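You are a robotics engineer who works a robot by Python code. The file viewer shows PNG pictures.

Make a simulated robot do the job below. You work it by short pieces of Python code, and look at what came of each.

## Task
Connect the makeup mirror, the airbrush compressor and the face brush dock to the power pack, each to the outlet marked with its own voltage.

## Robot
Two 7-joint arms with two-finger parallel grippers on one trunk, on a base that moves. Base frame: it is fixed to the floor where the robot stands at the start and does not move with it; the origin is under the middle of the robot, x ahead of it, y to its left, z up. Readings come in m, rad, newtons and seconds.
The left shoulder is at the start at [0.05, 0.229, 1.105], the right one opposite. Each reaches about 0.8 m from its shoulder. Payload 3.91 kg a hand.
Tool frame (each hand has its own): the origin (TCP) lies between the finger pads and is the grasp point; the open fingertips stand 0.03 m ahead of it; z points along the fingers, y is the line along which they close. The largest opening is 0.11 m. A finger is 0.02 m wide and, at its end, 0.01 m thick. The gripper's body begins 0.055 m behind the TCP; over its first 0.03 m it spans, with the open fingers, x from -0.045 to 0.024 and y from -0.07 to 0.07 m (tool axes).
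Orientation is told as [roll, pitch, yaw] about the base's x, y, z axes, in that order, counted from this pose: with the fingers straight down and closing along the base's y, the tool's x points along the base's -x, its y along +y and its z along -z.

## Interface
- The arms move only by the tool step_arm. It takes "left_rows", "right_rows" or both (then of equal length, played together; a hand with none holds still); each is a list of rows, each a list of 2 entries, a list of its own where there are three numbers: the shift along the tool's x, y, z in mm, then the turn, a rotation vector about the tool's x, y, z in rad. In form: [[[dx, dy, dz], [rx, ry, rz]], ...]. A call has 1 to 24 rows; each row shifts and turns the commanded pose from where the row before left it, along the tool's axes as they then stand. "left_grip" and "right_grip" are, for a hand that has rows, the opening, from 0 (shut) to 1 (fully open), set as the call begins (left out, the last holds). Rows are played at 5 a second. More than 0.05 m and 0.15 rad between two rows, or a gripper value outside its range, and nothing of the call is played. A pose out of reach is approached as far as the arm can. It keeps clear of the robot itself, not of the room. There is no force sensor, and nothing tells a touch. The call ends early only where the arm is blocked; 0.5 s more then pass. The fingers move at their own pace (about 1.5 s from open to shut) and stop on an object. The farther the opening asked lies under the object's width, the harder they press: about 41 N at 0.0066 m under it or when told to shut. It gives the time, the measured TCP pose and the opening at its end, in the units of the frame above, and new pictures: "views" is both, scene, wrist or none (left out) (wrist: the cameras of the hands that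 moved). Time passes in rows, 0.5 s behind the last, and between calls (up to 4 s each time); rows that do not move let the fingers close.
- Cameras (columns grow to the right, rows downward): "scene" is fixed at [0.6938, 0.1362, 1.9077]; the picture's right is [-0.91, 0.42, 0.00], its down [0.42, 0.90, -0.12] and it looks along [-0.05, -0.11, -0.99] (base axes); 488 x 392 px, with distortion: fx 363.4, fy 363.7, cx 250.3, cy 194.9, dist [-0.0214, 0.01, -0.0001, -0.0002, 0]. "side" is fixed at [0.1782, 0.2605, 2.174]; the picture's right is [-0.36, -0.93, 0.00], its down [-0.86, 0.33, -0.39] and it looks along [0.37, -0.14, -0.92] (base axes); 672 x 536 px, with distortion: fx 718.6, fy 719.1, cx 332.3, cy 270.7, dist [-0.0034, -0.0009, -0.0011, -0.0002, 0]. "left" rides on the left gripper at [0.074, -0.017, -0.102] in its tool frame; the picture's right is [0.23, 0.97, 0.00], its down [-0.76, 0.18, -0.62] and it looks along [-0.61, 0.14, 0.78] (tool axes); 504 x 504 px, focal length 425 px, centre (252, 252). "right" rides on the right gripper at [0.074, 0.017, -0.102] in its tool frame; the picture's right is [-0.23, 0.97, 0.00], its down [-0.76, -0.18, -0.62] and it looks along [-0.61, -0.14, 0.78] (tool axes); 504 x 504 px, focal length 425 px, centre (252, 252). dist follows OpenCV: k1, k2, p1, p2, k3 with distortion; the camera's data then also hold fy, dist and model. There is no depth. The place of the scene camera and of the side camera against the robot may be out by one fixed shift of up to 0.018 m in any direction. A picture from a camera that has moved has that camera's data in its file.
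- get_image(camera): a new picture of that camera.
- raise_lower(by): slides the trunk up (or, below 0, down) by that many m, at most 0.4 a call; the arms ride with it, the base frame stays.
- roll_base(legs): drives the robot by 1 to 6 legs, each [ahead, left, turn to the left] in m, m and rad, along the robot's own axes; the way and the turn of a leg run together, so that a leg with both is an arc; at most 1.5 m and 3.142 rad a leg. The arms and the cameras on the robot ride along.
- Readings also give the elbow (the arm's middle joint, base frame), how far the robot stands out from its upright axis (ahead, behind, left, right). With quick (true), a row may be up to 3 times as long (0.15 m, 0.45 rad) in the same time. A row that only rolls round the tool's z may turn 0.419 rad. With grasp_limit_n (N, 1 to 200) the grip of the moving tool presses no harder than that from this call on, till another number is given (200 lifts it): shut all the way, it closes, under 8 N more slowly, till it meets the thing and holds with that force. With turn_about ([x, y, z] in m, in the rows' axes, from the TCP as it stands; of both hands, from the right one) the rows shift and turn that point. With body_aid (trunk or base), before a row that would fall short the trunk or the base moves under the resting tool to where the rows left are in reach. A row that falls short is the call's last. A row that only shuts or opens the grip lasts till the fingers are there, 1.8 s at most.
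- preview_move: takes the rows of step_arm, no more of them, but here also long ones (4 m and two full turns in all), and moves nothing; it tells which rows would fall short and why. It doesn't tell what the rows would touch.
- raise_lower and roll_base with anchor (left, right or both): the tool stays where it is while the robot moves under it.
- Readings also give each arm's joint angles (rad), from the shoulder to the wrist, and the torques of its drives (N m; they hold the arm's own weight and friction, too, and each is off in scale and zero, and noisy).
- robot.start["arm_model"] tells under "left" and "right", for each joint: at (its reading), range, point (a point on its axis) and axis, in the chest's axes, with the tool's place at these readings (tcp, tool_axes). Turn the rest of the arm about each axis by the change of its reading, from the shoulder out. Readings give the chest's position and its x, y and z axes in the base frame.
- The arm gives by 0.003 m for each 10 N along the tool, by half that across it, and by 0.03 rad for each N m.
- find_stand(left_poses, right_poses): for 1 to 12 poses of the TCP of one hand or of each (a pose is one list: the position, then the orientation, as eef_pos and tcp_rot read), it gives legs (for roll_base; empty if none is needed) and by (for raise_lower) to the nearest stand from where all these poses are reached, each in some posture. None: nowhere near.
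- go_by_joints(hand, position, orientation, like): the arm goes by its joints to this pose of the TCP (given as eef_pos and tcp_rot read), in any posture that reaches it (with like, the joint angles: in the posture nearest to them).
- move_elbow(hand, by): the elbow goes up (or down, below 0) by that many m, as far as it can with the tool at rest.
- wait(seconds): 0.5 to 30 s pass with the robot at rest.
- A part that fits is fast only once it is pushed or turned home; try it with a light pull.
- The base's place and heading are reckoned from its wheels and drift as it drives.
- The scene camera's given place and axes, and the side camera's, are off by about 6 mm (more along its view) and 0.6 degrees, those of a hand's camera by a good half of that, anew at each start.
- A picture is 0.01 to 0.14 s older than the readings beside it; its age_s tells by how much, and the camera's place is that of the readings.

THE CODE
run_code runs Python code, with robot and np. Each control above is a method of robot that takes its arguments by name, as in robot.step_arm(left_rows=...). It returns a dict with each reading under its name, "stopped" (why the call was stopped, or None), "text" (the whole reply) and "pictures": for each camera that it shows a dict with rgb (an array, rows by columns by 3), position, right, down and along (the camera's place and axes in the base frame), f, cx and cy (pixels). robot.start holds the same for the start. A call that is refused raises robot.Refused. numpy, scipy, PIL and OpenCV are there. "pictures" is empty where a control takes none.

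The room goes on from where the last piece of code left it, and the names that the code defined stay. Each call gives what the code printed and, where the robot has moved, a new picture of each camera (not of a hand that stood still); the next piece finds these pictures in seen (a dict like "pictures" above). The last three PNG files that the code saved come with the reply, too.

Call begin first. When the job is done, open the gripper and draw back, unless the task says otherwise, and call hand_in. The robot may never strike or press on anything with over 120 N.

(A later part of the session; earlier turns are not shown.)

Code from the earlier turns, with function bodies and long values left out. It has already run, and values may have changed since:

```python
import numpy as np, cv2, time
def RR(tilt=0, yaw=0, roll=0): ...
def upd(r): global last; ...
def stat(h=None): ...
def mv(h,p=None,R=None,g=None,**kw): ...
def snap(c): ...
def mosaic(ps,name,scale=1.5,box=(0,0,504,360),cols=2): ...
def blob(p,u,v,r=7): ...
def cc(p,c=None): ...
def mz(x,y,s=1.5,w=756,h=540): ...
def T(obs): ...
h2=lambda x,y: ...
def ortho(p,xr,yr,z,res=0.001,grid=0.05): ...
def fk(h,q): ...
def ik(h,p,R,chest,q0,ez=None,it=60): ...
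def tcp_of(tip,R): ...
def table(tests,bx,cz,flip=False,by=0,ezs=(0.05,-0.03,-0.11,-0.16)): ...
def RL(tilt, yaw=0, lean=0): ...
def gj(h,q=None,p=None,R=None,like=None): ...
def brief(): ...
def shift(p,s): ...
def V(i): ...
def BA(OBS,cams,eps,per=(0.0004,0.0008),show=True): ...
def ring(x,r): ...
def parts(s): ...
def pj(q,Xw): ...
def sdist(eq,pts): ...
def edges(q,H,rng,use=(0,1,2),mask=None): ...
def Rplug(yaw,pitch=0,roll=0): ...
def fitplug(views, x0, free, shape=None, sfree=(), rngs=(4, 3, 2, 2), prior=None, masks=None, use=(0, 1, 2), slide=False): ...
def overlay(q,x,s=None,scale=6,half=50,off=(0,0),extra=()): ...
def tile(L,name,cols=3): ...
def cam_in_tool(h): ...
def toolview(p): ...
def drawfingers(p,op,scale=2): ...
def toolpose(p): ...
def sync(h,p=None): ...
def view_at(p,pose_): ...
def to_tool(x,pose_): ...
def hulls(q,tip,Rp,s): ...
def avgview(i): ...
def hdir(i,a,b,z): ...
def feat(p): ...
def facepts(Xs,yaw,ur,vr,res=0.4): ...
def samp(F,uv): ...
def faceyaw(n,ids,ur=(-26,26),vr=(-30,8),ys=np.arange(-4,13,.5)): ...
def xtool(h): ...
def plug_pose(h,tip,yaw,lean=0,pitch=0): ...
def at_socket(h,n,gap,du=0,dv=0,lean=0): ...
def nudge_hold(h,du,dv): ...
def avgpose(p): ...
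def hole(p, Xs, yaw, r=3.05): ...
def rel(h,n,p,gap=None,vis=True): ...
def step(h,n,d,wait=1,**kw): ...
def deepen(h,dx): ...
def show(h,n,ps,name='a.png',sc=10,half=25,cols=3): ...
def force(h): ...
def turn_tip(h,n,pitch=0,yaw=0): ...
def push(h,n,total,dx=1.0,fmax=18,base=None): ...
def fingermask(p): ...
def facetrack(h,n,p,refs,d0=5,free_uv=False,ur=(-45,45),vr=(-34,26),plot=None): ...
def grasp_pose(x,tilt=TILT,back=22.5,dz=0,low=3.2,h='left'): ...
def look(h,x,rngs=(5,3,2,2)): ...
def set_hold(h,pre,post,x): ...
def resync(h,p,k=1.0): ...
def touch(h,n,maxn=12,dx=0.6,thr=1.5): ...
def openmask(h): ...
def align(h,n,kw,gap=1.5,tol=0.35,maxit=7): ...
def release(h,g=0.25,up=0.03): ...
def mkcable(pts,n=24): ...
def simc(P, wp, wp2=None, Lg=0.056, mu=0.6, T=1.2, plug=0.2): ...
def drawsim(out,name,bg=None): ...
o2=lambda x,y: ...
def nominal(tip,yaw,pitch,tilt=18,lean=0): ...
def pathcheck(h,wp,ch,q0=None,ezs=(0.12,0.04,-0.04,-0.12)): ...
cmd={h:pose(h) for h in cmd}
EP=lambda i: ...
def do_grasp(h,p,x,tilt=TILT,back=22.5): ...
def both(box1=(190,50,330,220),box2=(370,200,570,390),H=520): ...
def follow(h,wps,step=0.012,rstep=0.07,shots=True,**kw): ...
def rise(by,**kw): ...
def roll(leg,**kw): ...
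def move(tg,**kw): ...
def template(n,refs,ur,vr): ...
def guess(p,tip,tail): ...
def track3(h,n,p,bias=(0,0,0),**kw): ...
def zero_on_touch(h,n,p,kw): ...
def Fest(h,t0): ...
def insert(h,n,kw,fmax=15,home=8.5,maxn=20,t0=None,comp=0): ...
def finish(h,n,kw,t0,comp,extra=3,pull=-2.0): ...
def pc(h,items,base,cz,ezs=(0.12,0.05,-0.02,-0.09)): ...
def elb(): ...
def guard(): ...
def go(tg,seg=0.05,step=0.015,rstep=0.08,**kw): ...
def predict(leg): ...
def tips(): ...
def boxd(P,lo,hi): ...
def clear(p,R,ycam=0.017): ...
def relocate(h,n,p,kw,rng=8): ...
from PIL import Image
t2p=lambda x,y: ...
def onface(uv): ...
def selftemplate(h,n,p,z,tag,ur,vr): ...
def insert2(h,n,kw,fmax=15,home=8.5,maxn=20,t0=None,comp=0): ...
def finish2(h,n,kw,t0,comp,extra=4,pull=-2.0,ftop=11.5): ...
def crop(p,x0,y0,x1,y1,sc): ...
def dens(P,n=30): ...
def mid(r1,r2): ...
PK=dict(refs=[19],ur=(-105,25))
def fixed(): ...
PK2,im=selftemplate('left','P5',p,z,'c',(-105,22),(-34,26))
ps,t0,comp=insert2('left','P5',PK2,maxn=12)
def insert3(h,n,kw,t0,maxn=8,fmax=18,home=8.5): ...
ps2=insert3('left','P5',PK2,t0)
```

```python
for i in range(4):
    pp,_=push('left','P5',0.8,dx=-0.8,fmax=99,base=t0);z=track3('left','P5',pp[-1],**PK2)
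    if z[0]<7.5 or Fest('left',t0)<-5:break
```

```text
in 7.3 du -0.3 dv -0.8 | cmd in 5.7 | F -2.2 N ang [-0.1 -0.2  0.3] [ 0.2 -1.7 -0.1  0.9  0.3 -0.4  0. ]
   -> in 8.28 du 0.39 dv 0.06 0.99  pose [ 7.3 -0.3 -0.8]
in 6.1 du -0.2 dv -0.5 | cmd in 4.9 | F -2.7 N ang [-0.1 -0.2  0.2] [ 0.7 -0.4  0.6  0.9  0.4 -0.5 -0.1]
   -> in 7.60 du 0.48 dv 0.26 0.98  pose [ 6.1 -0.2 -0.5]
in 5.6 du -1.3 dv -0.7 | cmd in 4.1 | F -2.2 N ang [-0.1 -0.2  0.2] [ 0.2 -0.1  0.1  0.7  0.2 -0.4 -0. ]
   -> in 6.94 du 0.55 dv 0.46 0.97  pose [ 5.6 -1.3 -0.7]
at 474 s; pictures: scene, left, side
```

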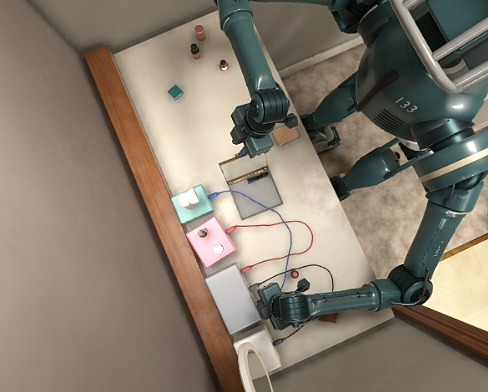

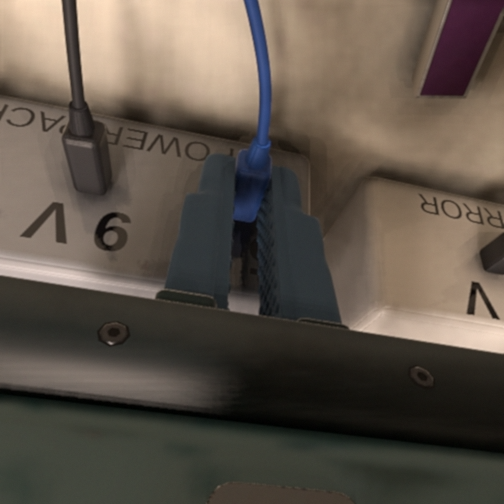

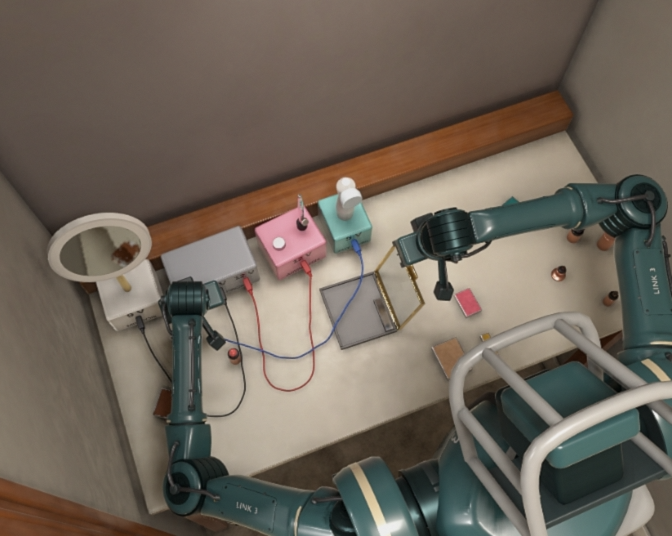

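```python
p=snap('left')
for pp in [ps[0],ps[-1],ps2[-1],p]:
    track3('left','P5',pp,fyaw=True,**PK2);track3('left','P5',pp,fyaw=True,**PK)
def enh(pp):
    im=crop(pp,150,90,400,320,3).astype(float);return (255*np.clip(im/np.percentile(im,99),0,1)**0.7).astype('u1')
Image.fromarray(np.hstack([enh(ps2[-1]),enh(p)])).save('a.png')
```

```text
-> in -0.55 du 0.46 dv 0.36 1.00 yaw 0.0 pose [-0.1  0.4 -0. ]
   -> in -0.30 du 0.03 dv -0.13 0.77 yaw 0.4 pose [-0.1  0.4 -0. ]
   -> in 5.07 du 0.22 dv -0.31 1.00 yaw -0.4 pose [ 5.8  1.  -0.8]
   -> in 5.50 du -0.26 dv -0.95 0.78 yaw 0.0 pose [ 5.8  1.  -0.8]
   -> in 9.19 du 0.23 dv -0.31 0.99 yaw -0.5 pose [ 9.9  0.9 -1. ]
   -> in 9.83 du -0.28 dv -1.02 0.78 yaw 0.0 pose [ 9.9  0.9 -1. ]
   -> in 8.95 du 0.38 dv -0.16 0.99 yaw 1.2 pose [ 5.6 -1.3 -0.7]
   -> in 9.56 du -0.13 dv -0.85 0.77 yaw 1.7 pose [ 5.6 -1.3 -0.7]
at 474 s; pictures: a.png
```

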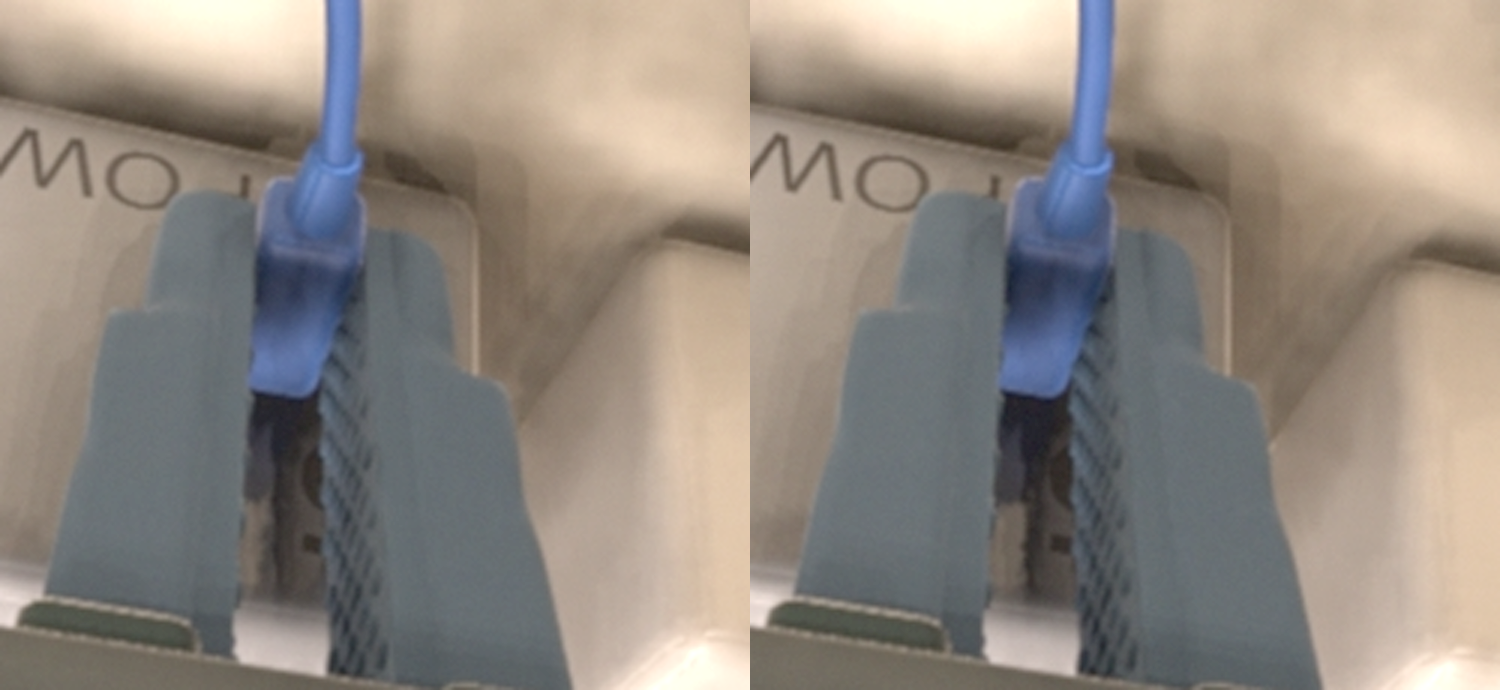

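```python
for i in range(12):
    pp,_=push('left','P5',1,dx=1.0,fmax=99,base=t0);z=track3('left','P5',pp[-1],fyaw=True,**PK2)
    if Fest('left',t0)>11.5:break
for i in range(8):
    if Fest('left',t0)<2.5:break
    pp,_=push('left','P5',1,dx=-1.0,fmax=99,base=t0);z=track3('left','P5',pp[-1],fyaw=True,**PK2)
```

```text
in 5.5 du -1.3 dv -0.7 | cmd in 5.1 | F -1.6 N ang [-0.1 -0.2  0.2] [ 0.8 -1.   0.2  0.5  0.2 -0.3 -0.1]
   -> in 8.95 du 0.37 dv -0.17 0.99 yaw 1.2 pose [ 5.5 -1.3 -0.7]
in 5.5 du -0.8 dv -0.7 | cmd in 6.1 | F 0.4 N ang [-0.1 -0.1  0.2] [ 1.2 -1.2  0.2  0.4 -0.1  0.1 -0. ]
   -> in 8.88 du 0.38 dv -0.11 0.99 yaw 1.2 pose [ 5.5 -0.8 -0.7]
in 5.0 du -1.5 dv -0.5 | cmd in 7.1 | F 2.6 N ang [-0.1  0.2  0.2] [ 1.   0.   1.  -0.1 -0.5  0.4  0. ]
   -> in 8.83 du 0.39 dv -0.13 0.99 yaw 1.2 pose [ 5.  -1.5 -0.5]
in 4.9 du -1.5 dv -0.5 | cmd in 8.1 | F 5.7 N ang [-0.1  0.3  0.2] [ 2.  -0.1  1.  -0.  -0.8  1.  -0. ]
   -> in 8.90 du 0.38 dv -0.18 0.99 yaw 1.2 pose [ 4.9 -1.5 -0.5]
in 6.7 du -0.9 dv -0.4 | cmd in 9.1 | F 7.0 N ang [-0.2  0.4  0.1] [ 1.9 -0.1  1.6  0.4 -0.8  1.3  0.1]
   -> in 8.95 du 0.40 dv -0.26 0.99 yaw 0.9 pose [ 6.7 -0.9 -0.4]
in 7.0 du -0.8 dv -0.4 | cmd in 10.1 | F 7.1 N ang [-0.2  0.4  0.2] [ 2.9 -1.3  1.2  0.1 -0.7  1.3  0. ]
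   -> in 9.03 du 0.39 dv -0.31 0.99 yaw 0.8 pose [ 7.  -0.8 -0.4]
in 7.9 du 0.1 dv -0.4 | cmd in 11.1 | F 7.3 N ang [-0.1  0.4  0.3] [ 2.6 -1.3  1.4  1.  -0.5  1.4  0. ]
   -> in 9.13 du 0.35 dv -0.37 0.99 yaw 0.4 pose [ 7.9  0.1 -0.4]
in 8.5 du 0.6 dv -0.1 | cmd in 12.1 | F 7.1 N ang [0.1 0.4 0.4] [ 2.2 -1.2  1.1  0.7 -0.4  1.4 -0. ]
   -> in 9.05 du 0.31 dv -0.20 0.99 yaw -0.1 pose [ 8.5  0.6 -0.1]
in 8.7 du 0.7 dv -0.1 | cmd in 13.1 | F 7.5 N ang [0.1 0.5 0.3] [ 3.1 -1.9  1.2  0.4 -0.4  1.5  0. ]
   -> in 9.16 du 0.29 dv -0.26 0.99 yaw -0.1 pose [ 8.7  0.7 -0.1]
in 9.9 du 2.2 dv -0.9 | cmd in 14.1 | F 9.8 N ang [0.3 0.6 0.4] [ 4.1 -2.4  1.5  1.2 -0.4  2.   0. ]
   -> in 9.11 du 0.23 dv -0.24 0.99 yaw -0.7 pose [ 9.9  2.2 -0.9]
in 10.4 du 1.6 dv -0.5 | cmd in 15.1 | F 10.6 N ang [0.2 0.7 0.3] [ 4.5 -2.6  1.6  0.7 -0.5  2.2  0. ]
   -> in 9.15 du 0.24 dv -0.32 0.99 yaw -0.6 pose [10.4  1.6 -0.5]
in 10.2 du 1.7 dv -0.7 | cmd in 16.1 | F 13.6 N ang [0.2 0.9 0.3] [ 4.8 -3.4  1.8  1.2 -0.6  2.8 -0. ]
   -> in 9.19 du 0.22 dv -0.33 0.99 yaw -0.6 pose [10.2  1.7 -0.7]
in 10.2 du 1.6 dv -0.7 | cmd in 15.1 | F 13.6 N ang [0.3 1.  0.3] [ 4.8 -2.7  2.1  1.6 -0.5  2.8  0.1]
   -> in 9.15 du 0.23 dv -0.33 0.99 yaw -0.6 pose [10.2  1.6 -0.7]
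in 10.2 du 1.6 dv -0.6 | cmd in 14.1 | F 11.8 N ang [0.3 0.8 0.3] [ 2.8 -2.4  1.5  1.  -0.4  2.4  0.1]
   -> in 9.13 du 0.24 dv -0.30 0.99 yaw -0.6 pose [10.2  1.6 -0.6]
in 10.2 du 1.9 dv -1.1 | cmd in 13.1 | F 9.2 N ang [0.3 0.7 0.3] [ 2.6 -1.5  1.7  0.9 -0.4  1.9  0. ]
   -> in 9.08 du 0.24 dv -0.22 0.99 yaw -0.6 pose [10.2  1.9 -1.1]
in 10.3 du 1.4 dv -0.9 | cmd in 12.1 | F 6.0 N ang [0.2 0.3 0.3] [ 2.  -1.7  1.   1.  -0.1  1.3  0. ]
   -> in 9.06 du 0.25 dv -0.19 0.99 yaw -0.6 pose [10.3  1.4 -0.9]
in 10.3 du 1.4 dv -0.9 | cmd in 11.1 | F 3.6 N ang [0.2 0.2 0.4] [ 1.1 -0.9  1.   1.1  0.   0.8  0. ]
   -> in 9.03 du 0.26 dv -0.17 0.99 yaw -0.6 pose [10.3  1.4 -0.9]
in 10.2 du 1.6 dv -1.0 | cmd in 10.1 | F 1.3 N ang [0.1 0.  0.4] [ 0.5 -2.4  0.   1.4  0.5  0.5  0. ]
   -> in 9.17 du 0.24 dv -0.27 1.00 yaw -0.6 pose [10.2  1.6 -1. ]
at 481 s; pictures: scene, left, side
```

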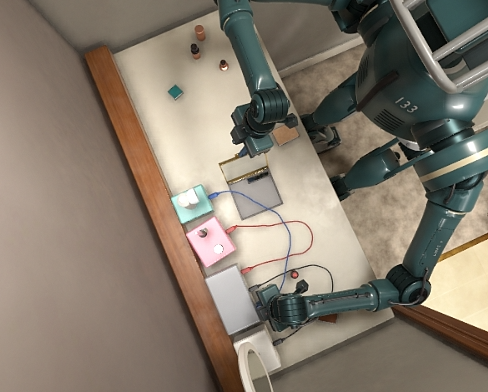

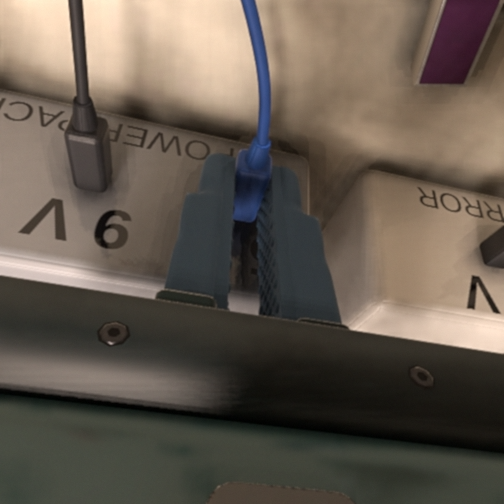

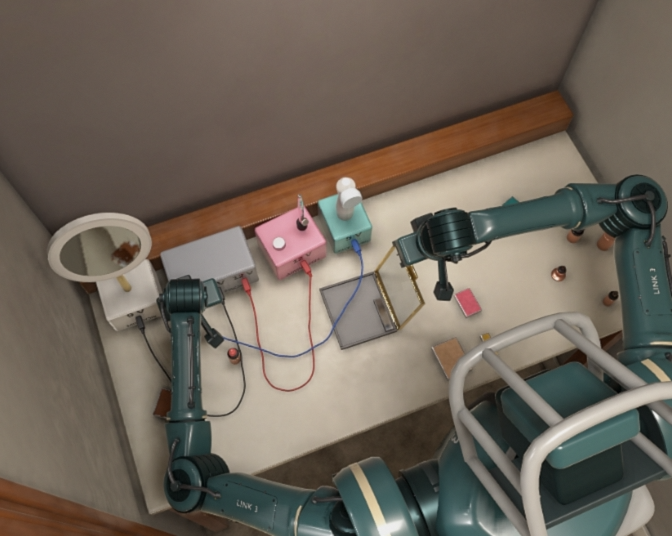

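```python
a=release('left',g=0.26,up=0.035)
b=snap('left')
p,R=cmd['left'];go({'left':(p+np.array([-0.025,-0.01,0.045]),R)},step=0.01)
c=snap('left')
tile([a['rgb'],b['rgb'],c['rgb']],'a.png',3);stat()
```

```text
left [0.737  0.3248 0.9016] [  0.06 -19.94  -0.06] open 0.0288 err mm [-1.  1.  0.] elbow [0.3962 0.4097 1.0031] q [ 0.83  0.83 -0.6   1.52  0.93 -1.55  0.35]
   out y 0.479 -0.435 chest z 1.136
left [0.7127 0.3141 0.9471] [  0.11 -19.94  -0.06] open 0.0288 err mm [-0.3  0.3  0.5] elbow [0.3889 0.4246 1.0139] q [ 0.87  0.9  -0.59  1.67  1.   -1.66  0.44]
left [0.7127 0.3141 0.9471] [  0.11 -19.94  -0.06] open 0.0288 err mm [-0.3  0.3  0.5] elbow [0.3889 0.4246 1.0139] q [ 0.87  0.9  -0.59  1.67  1.   -1.66  0.44]
right [ 0.63   -0.0803  1.0398] [  0.11 -20.17   0.29] open 0.0267 err mm [ 0.  -0.3 -0.2] elbow [ 0.5165 -0.3738  1.1781] q [ 1.73  0.42 -1.47  1.87 -1.74  1.64 -1.71]
at 486 s; pictures: scene, left, side, a.png
```

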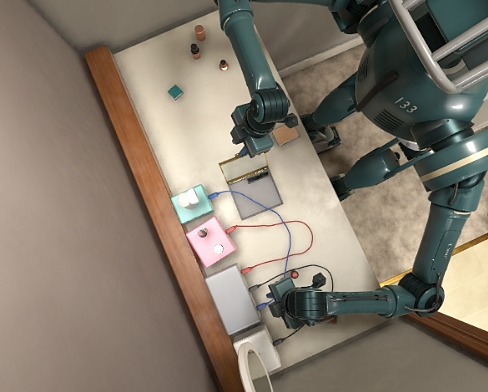

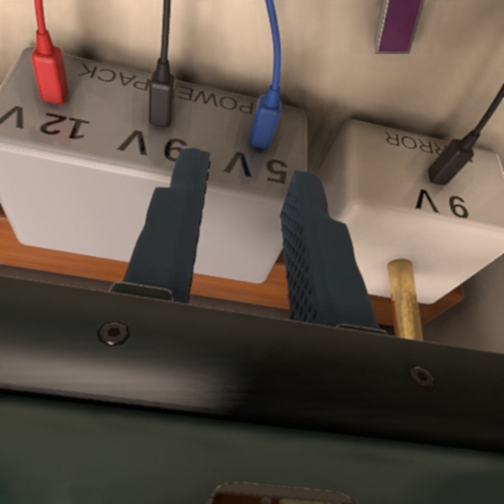

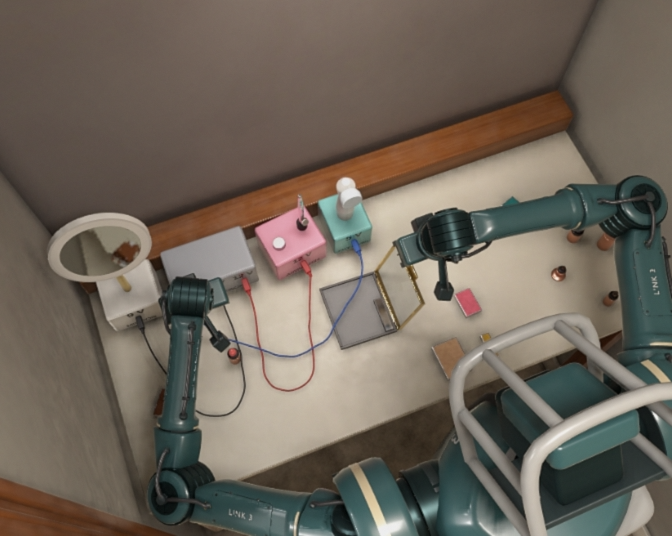

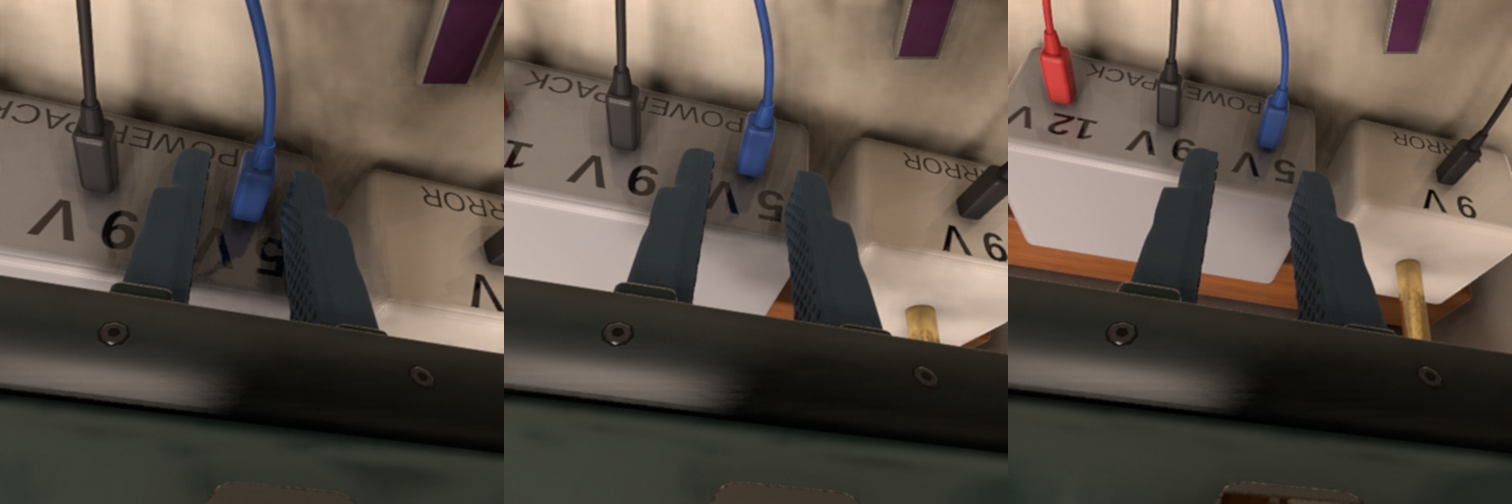

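```python
c_left=c
go({'left':(np.array([0.68,0.22,1.04]),RR(20,0))},step=0.012)
d_left=snap('left')
go({'left':(np.array([0.63,0.20,1.10]),RR(20,0)),'right':(np.array([0.62,-0.10,1.10]),RR(20,0))},step=0.012)
mv('left',g=1.0,verbose=False);mv('right',g=1.0,verbose=False)
upd(robot.wait(seconds=3))
stat()
S0=robot.start['pictures'];s1=snap('scene');s2=snap('side')
Image.fromarray(np.vstack([np.hstack([crop(S0['side'],30,80,660,530,1.5),crop(s2,30,80,660,530,1.5)])])).save('a.png')
Image.fromarray(np.hstack([crop(S0['scene'],90,0,410,392,2.8),crop(s1,90,0,410,392,2.8)])).save('b.png')
Image.fromarray(np.hstack([crop(d_left,0,0,504,330,1.9),crop(snap('right'),0,0,504,330,1.9)])).save('c.png')
```

```text
left [0.6788 0.2197 1.04  ] [  0.11 -19.94  -0.11] open 0.0288 err mm [-1.2 -0.3  0. ] elbow [0.4382 0.4112 1.0698] q [ 1.22  0.84 -0.82  1.85  1.18 -1.87  0.78]
!! off target left [-2.  -0.4  2.3] 0.13
left [0.628  0.1996 1.1023] [  0.11 -19.94  -0.06] open 0.0288 err mm [-2.  -0.4  2.3] elbow [0.428  0.4233 1.132 ] q [ 1.51  0.92 -1.    1.98  1.43 -1.89  0.97]
right [ 0.6185 -0.0996  1.1006] [  0.11 -20.17   0.29] open 0.0267 err mm [-1.5  0.4  0.6] elbow [ 0.5007 -0.391   1.2092] q [ 1.82  0.46 -1.39  1.87 -1.62  1.73 -1.75]
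left [0.6293 0.2004 1.1015] [  0.11 -19.82  -0.06] open 0.1101 err mm [-0.7  0.4  1.5] elbow [0.4281 0.4238 1.1378] q [ 1.51  0.91 -1.    1.98  1.43 -1.89  0.97]
right [ 0.6188 -0.0994  1.1001] [  0.11 -20.17   0.29] open 0.1101 err mm [-1.2  0.6  0.1] elbow [ 0.5007 -0.391   1.2092] q [ 1.82  0.46 -1.39  1.87 -1.62  1.73 -1.75]
at 498 s; pictures: scene, right, left, side, a.png, b.png, c.png
```

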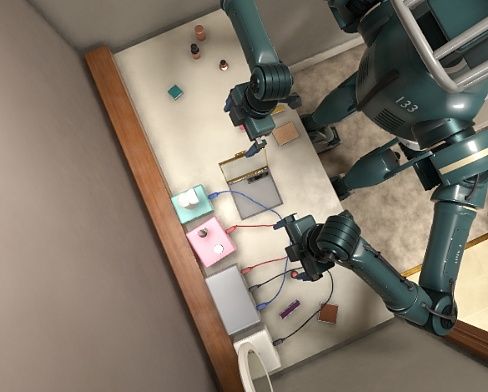

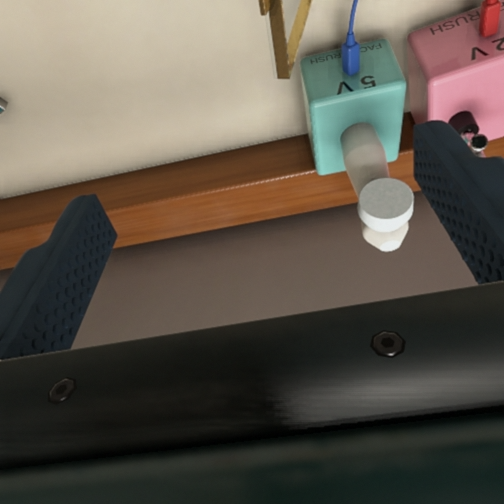

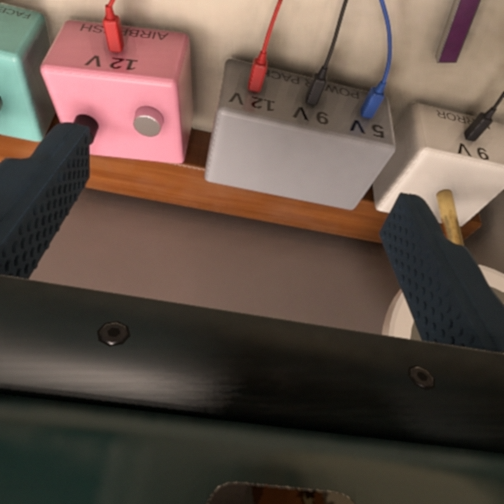

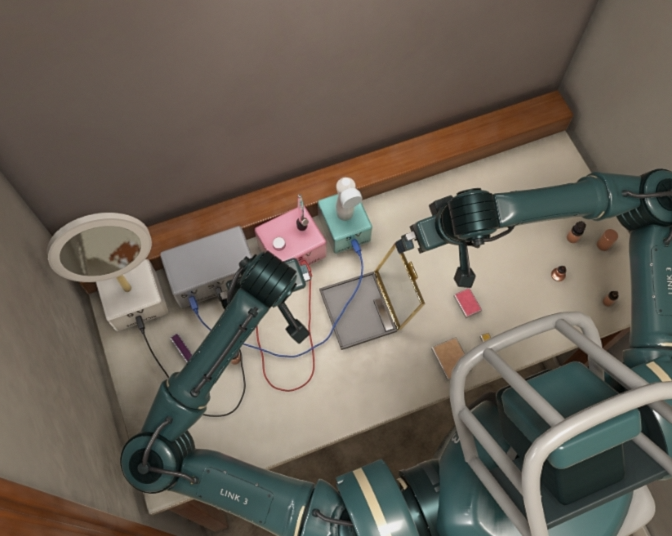

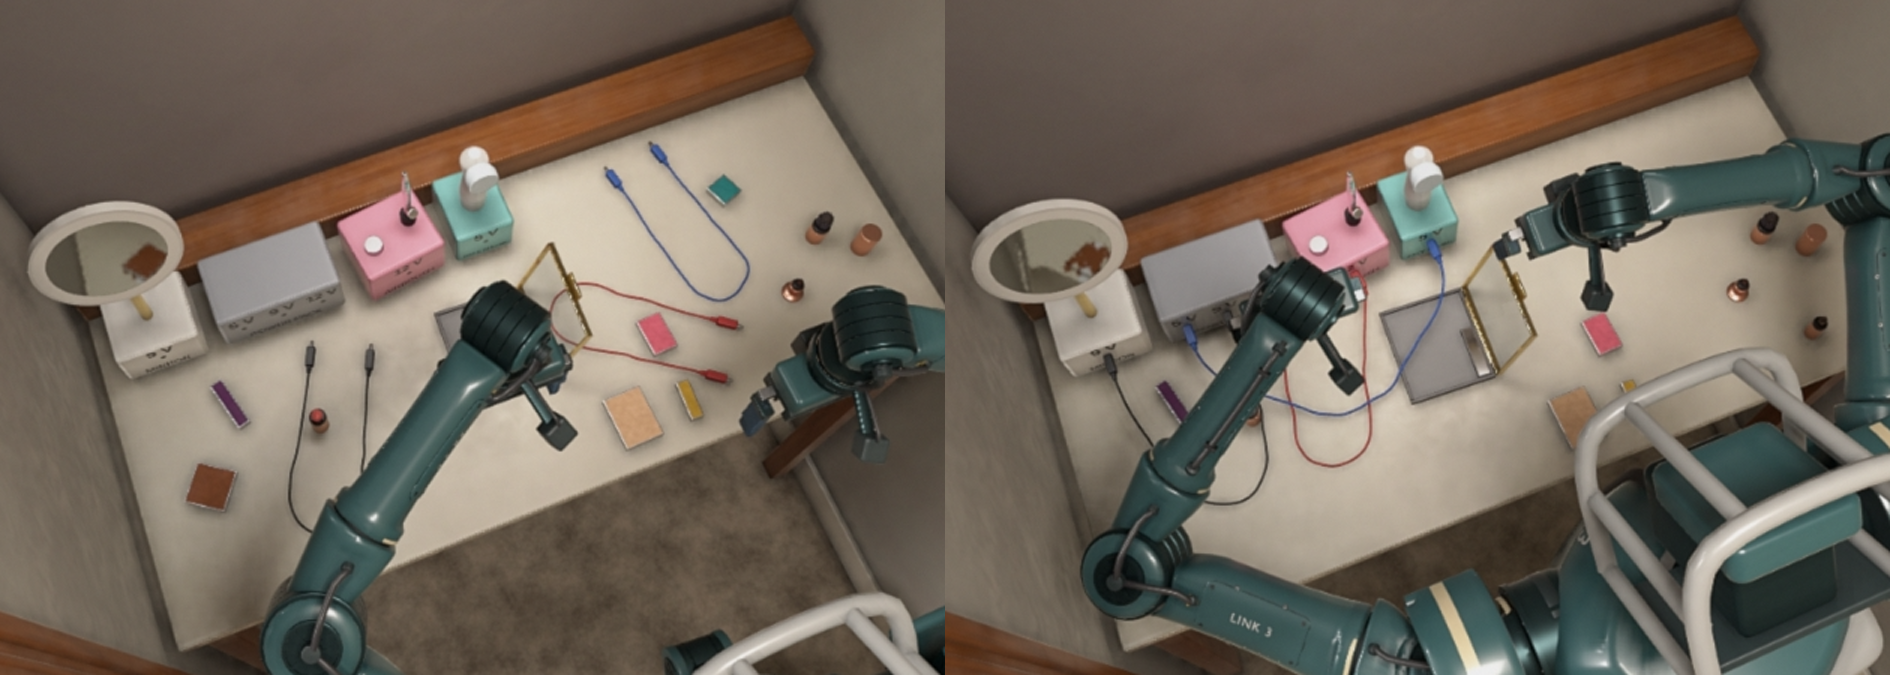

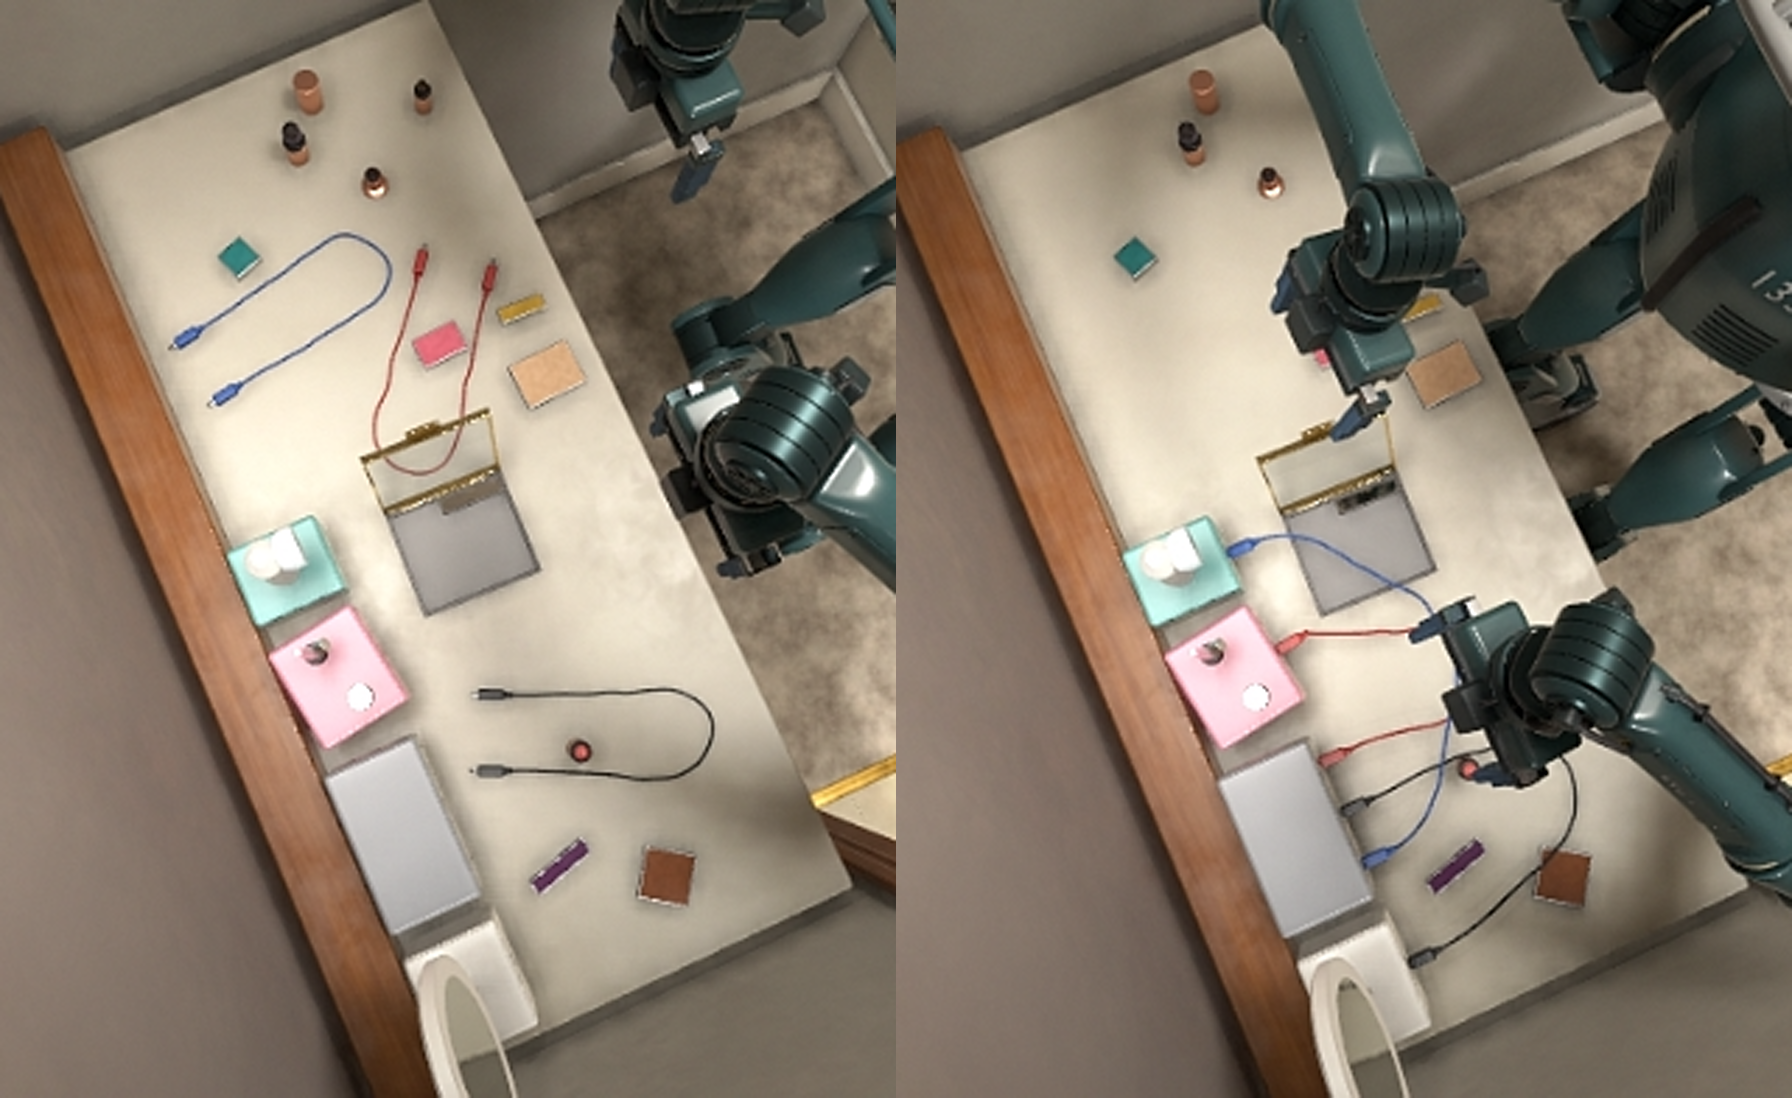

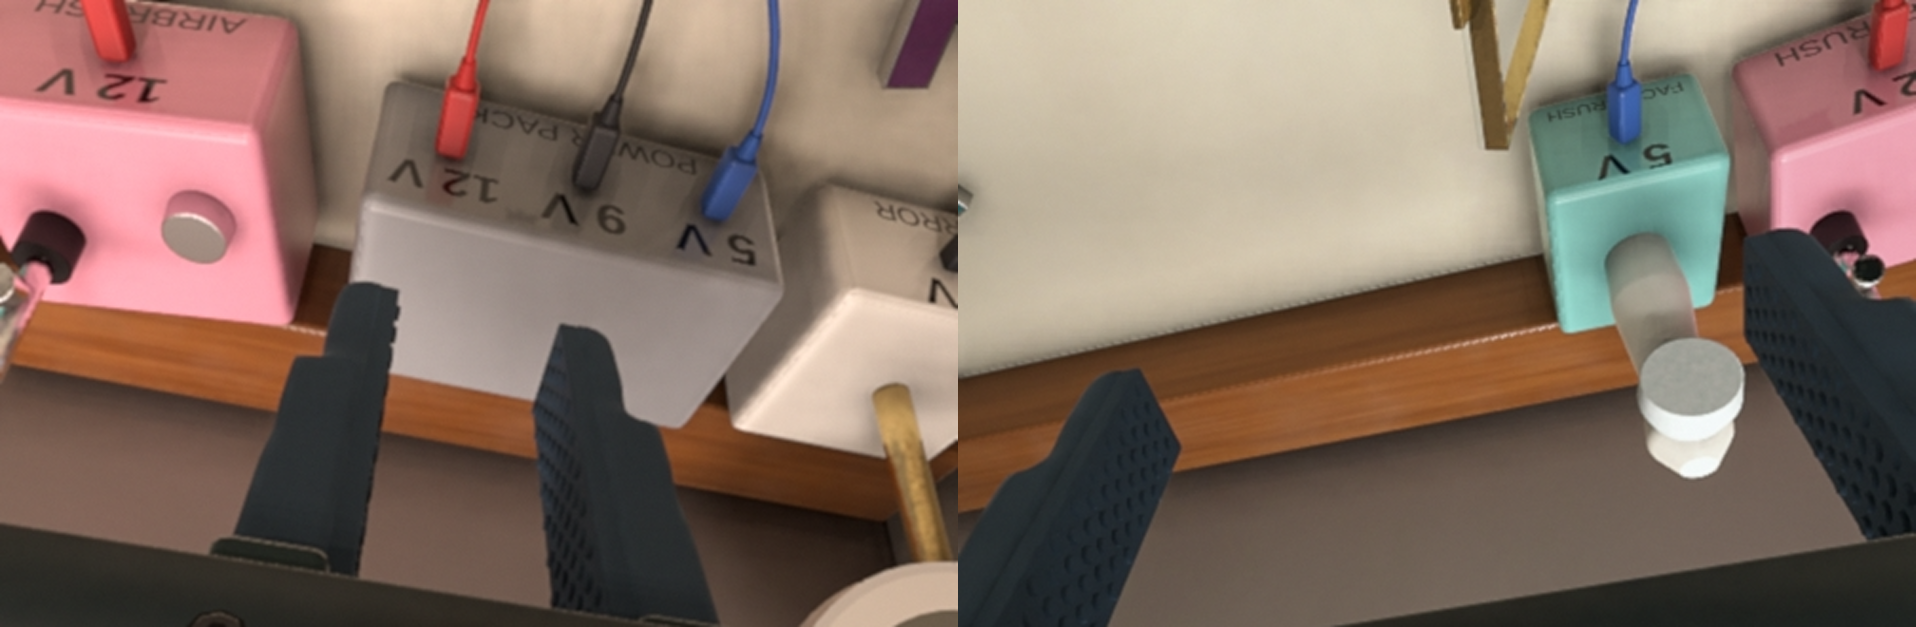

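Request:
hand_in()

```text
Handed in.
```

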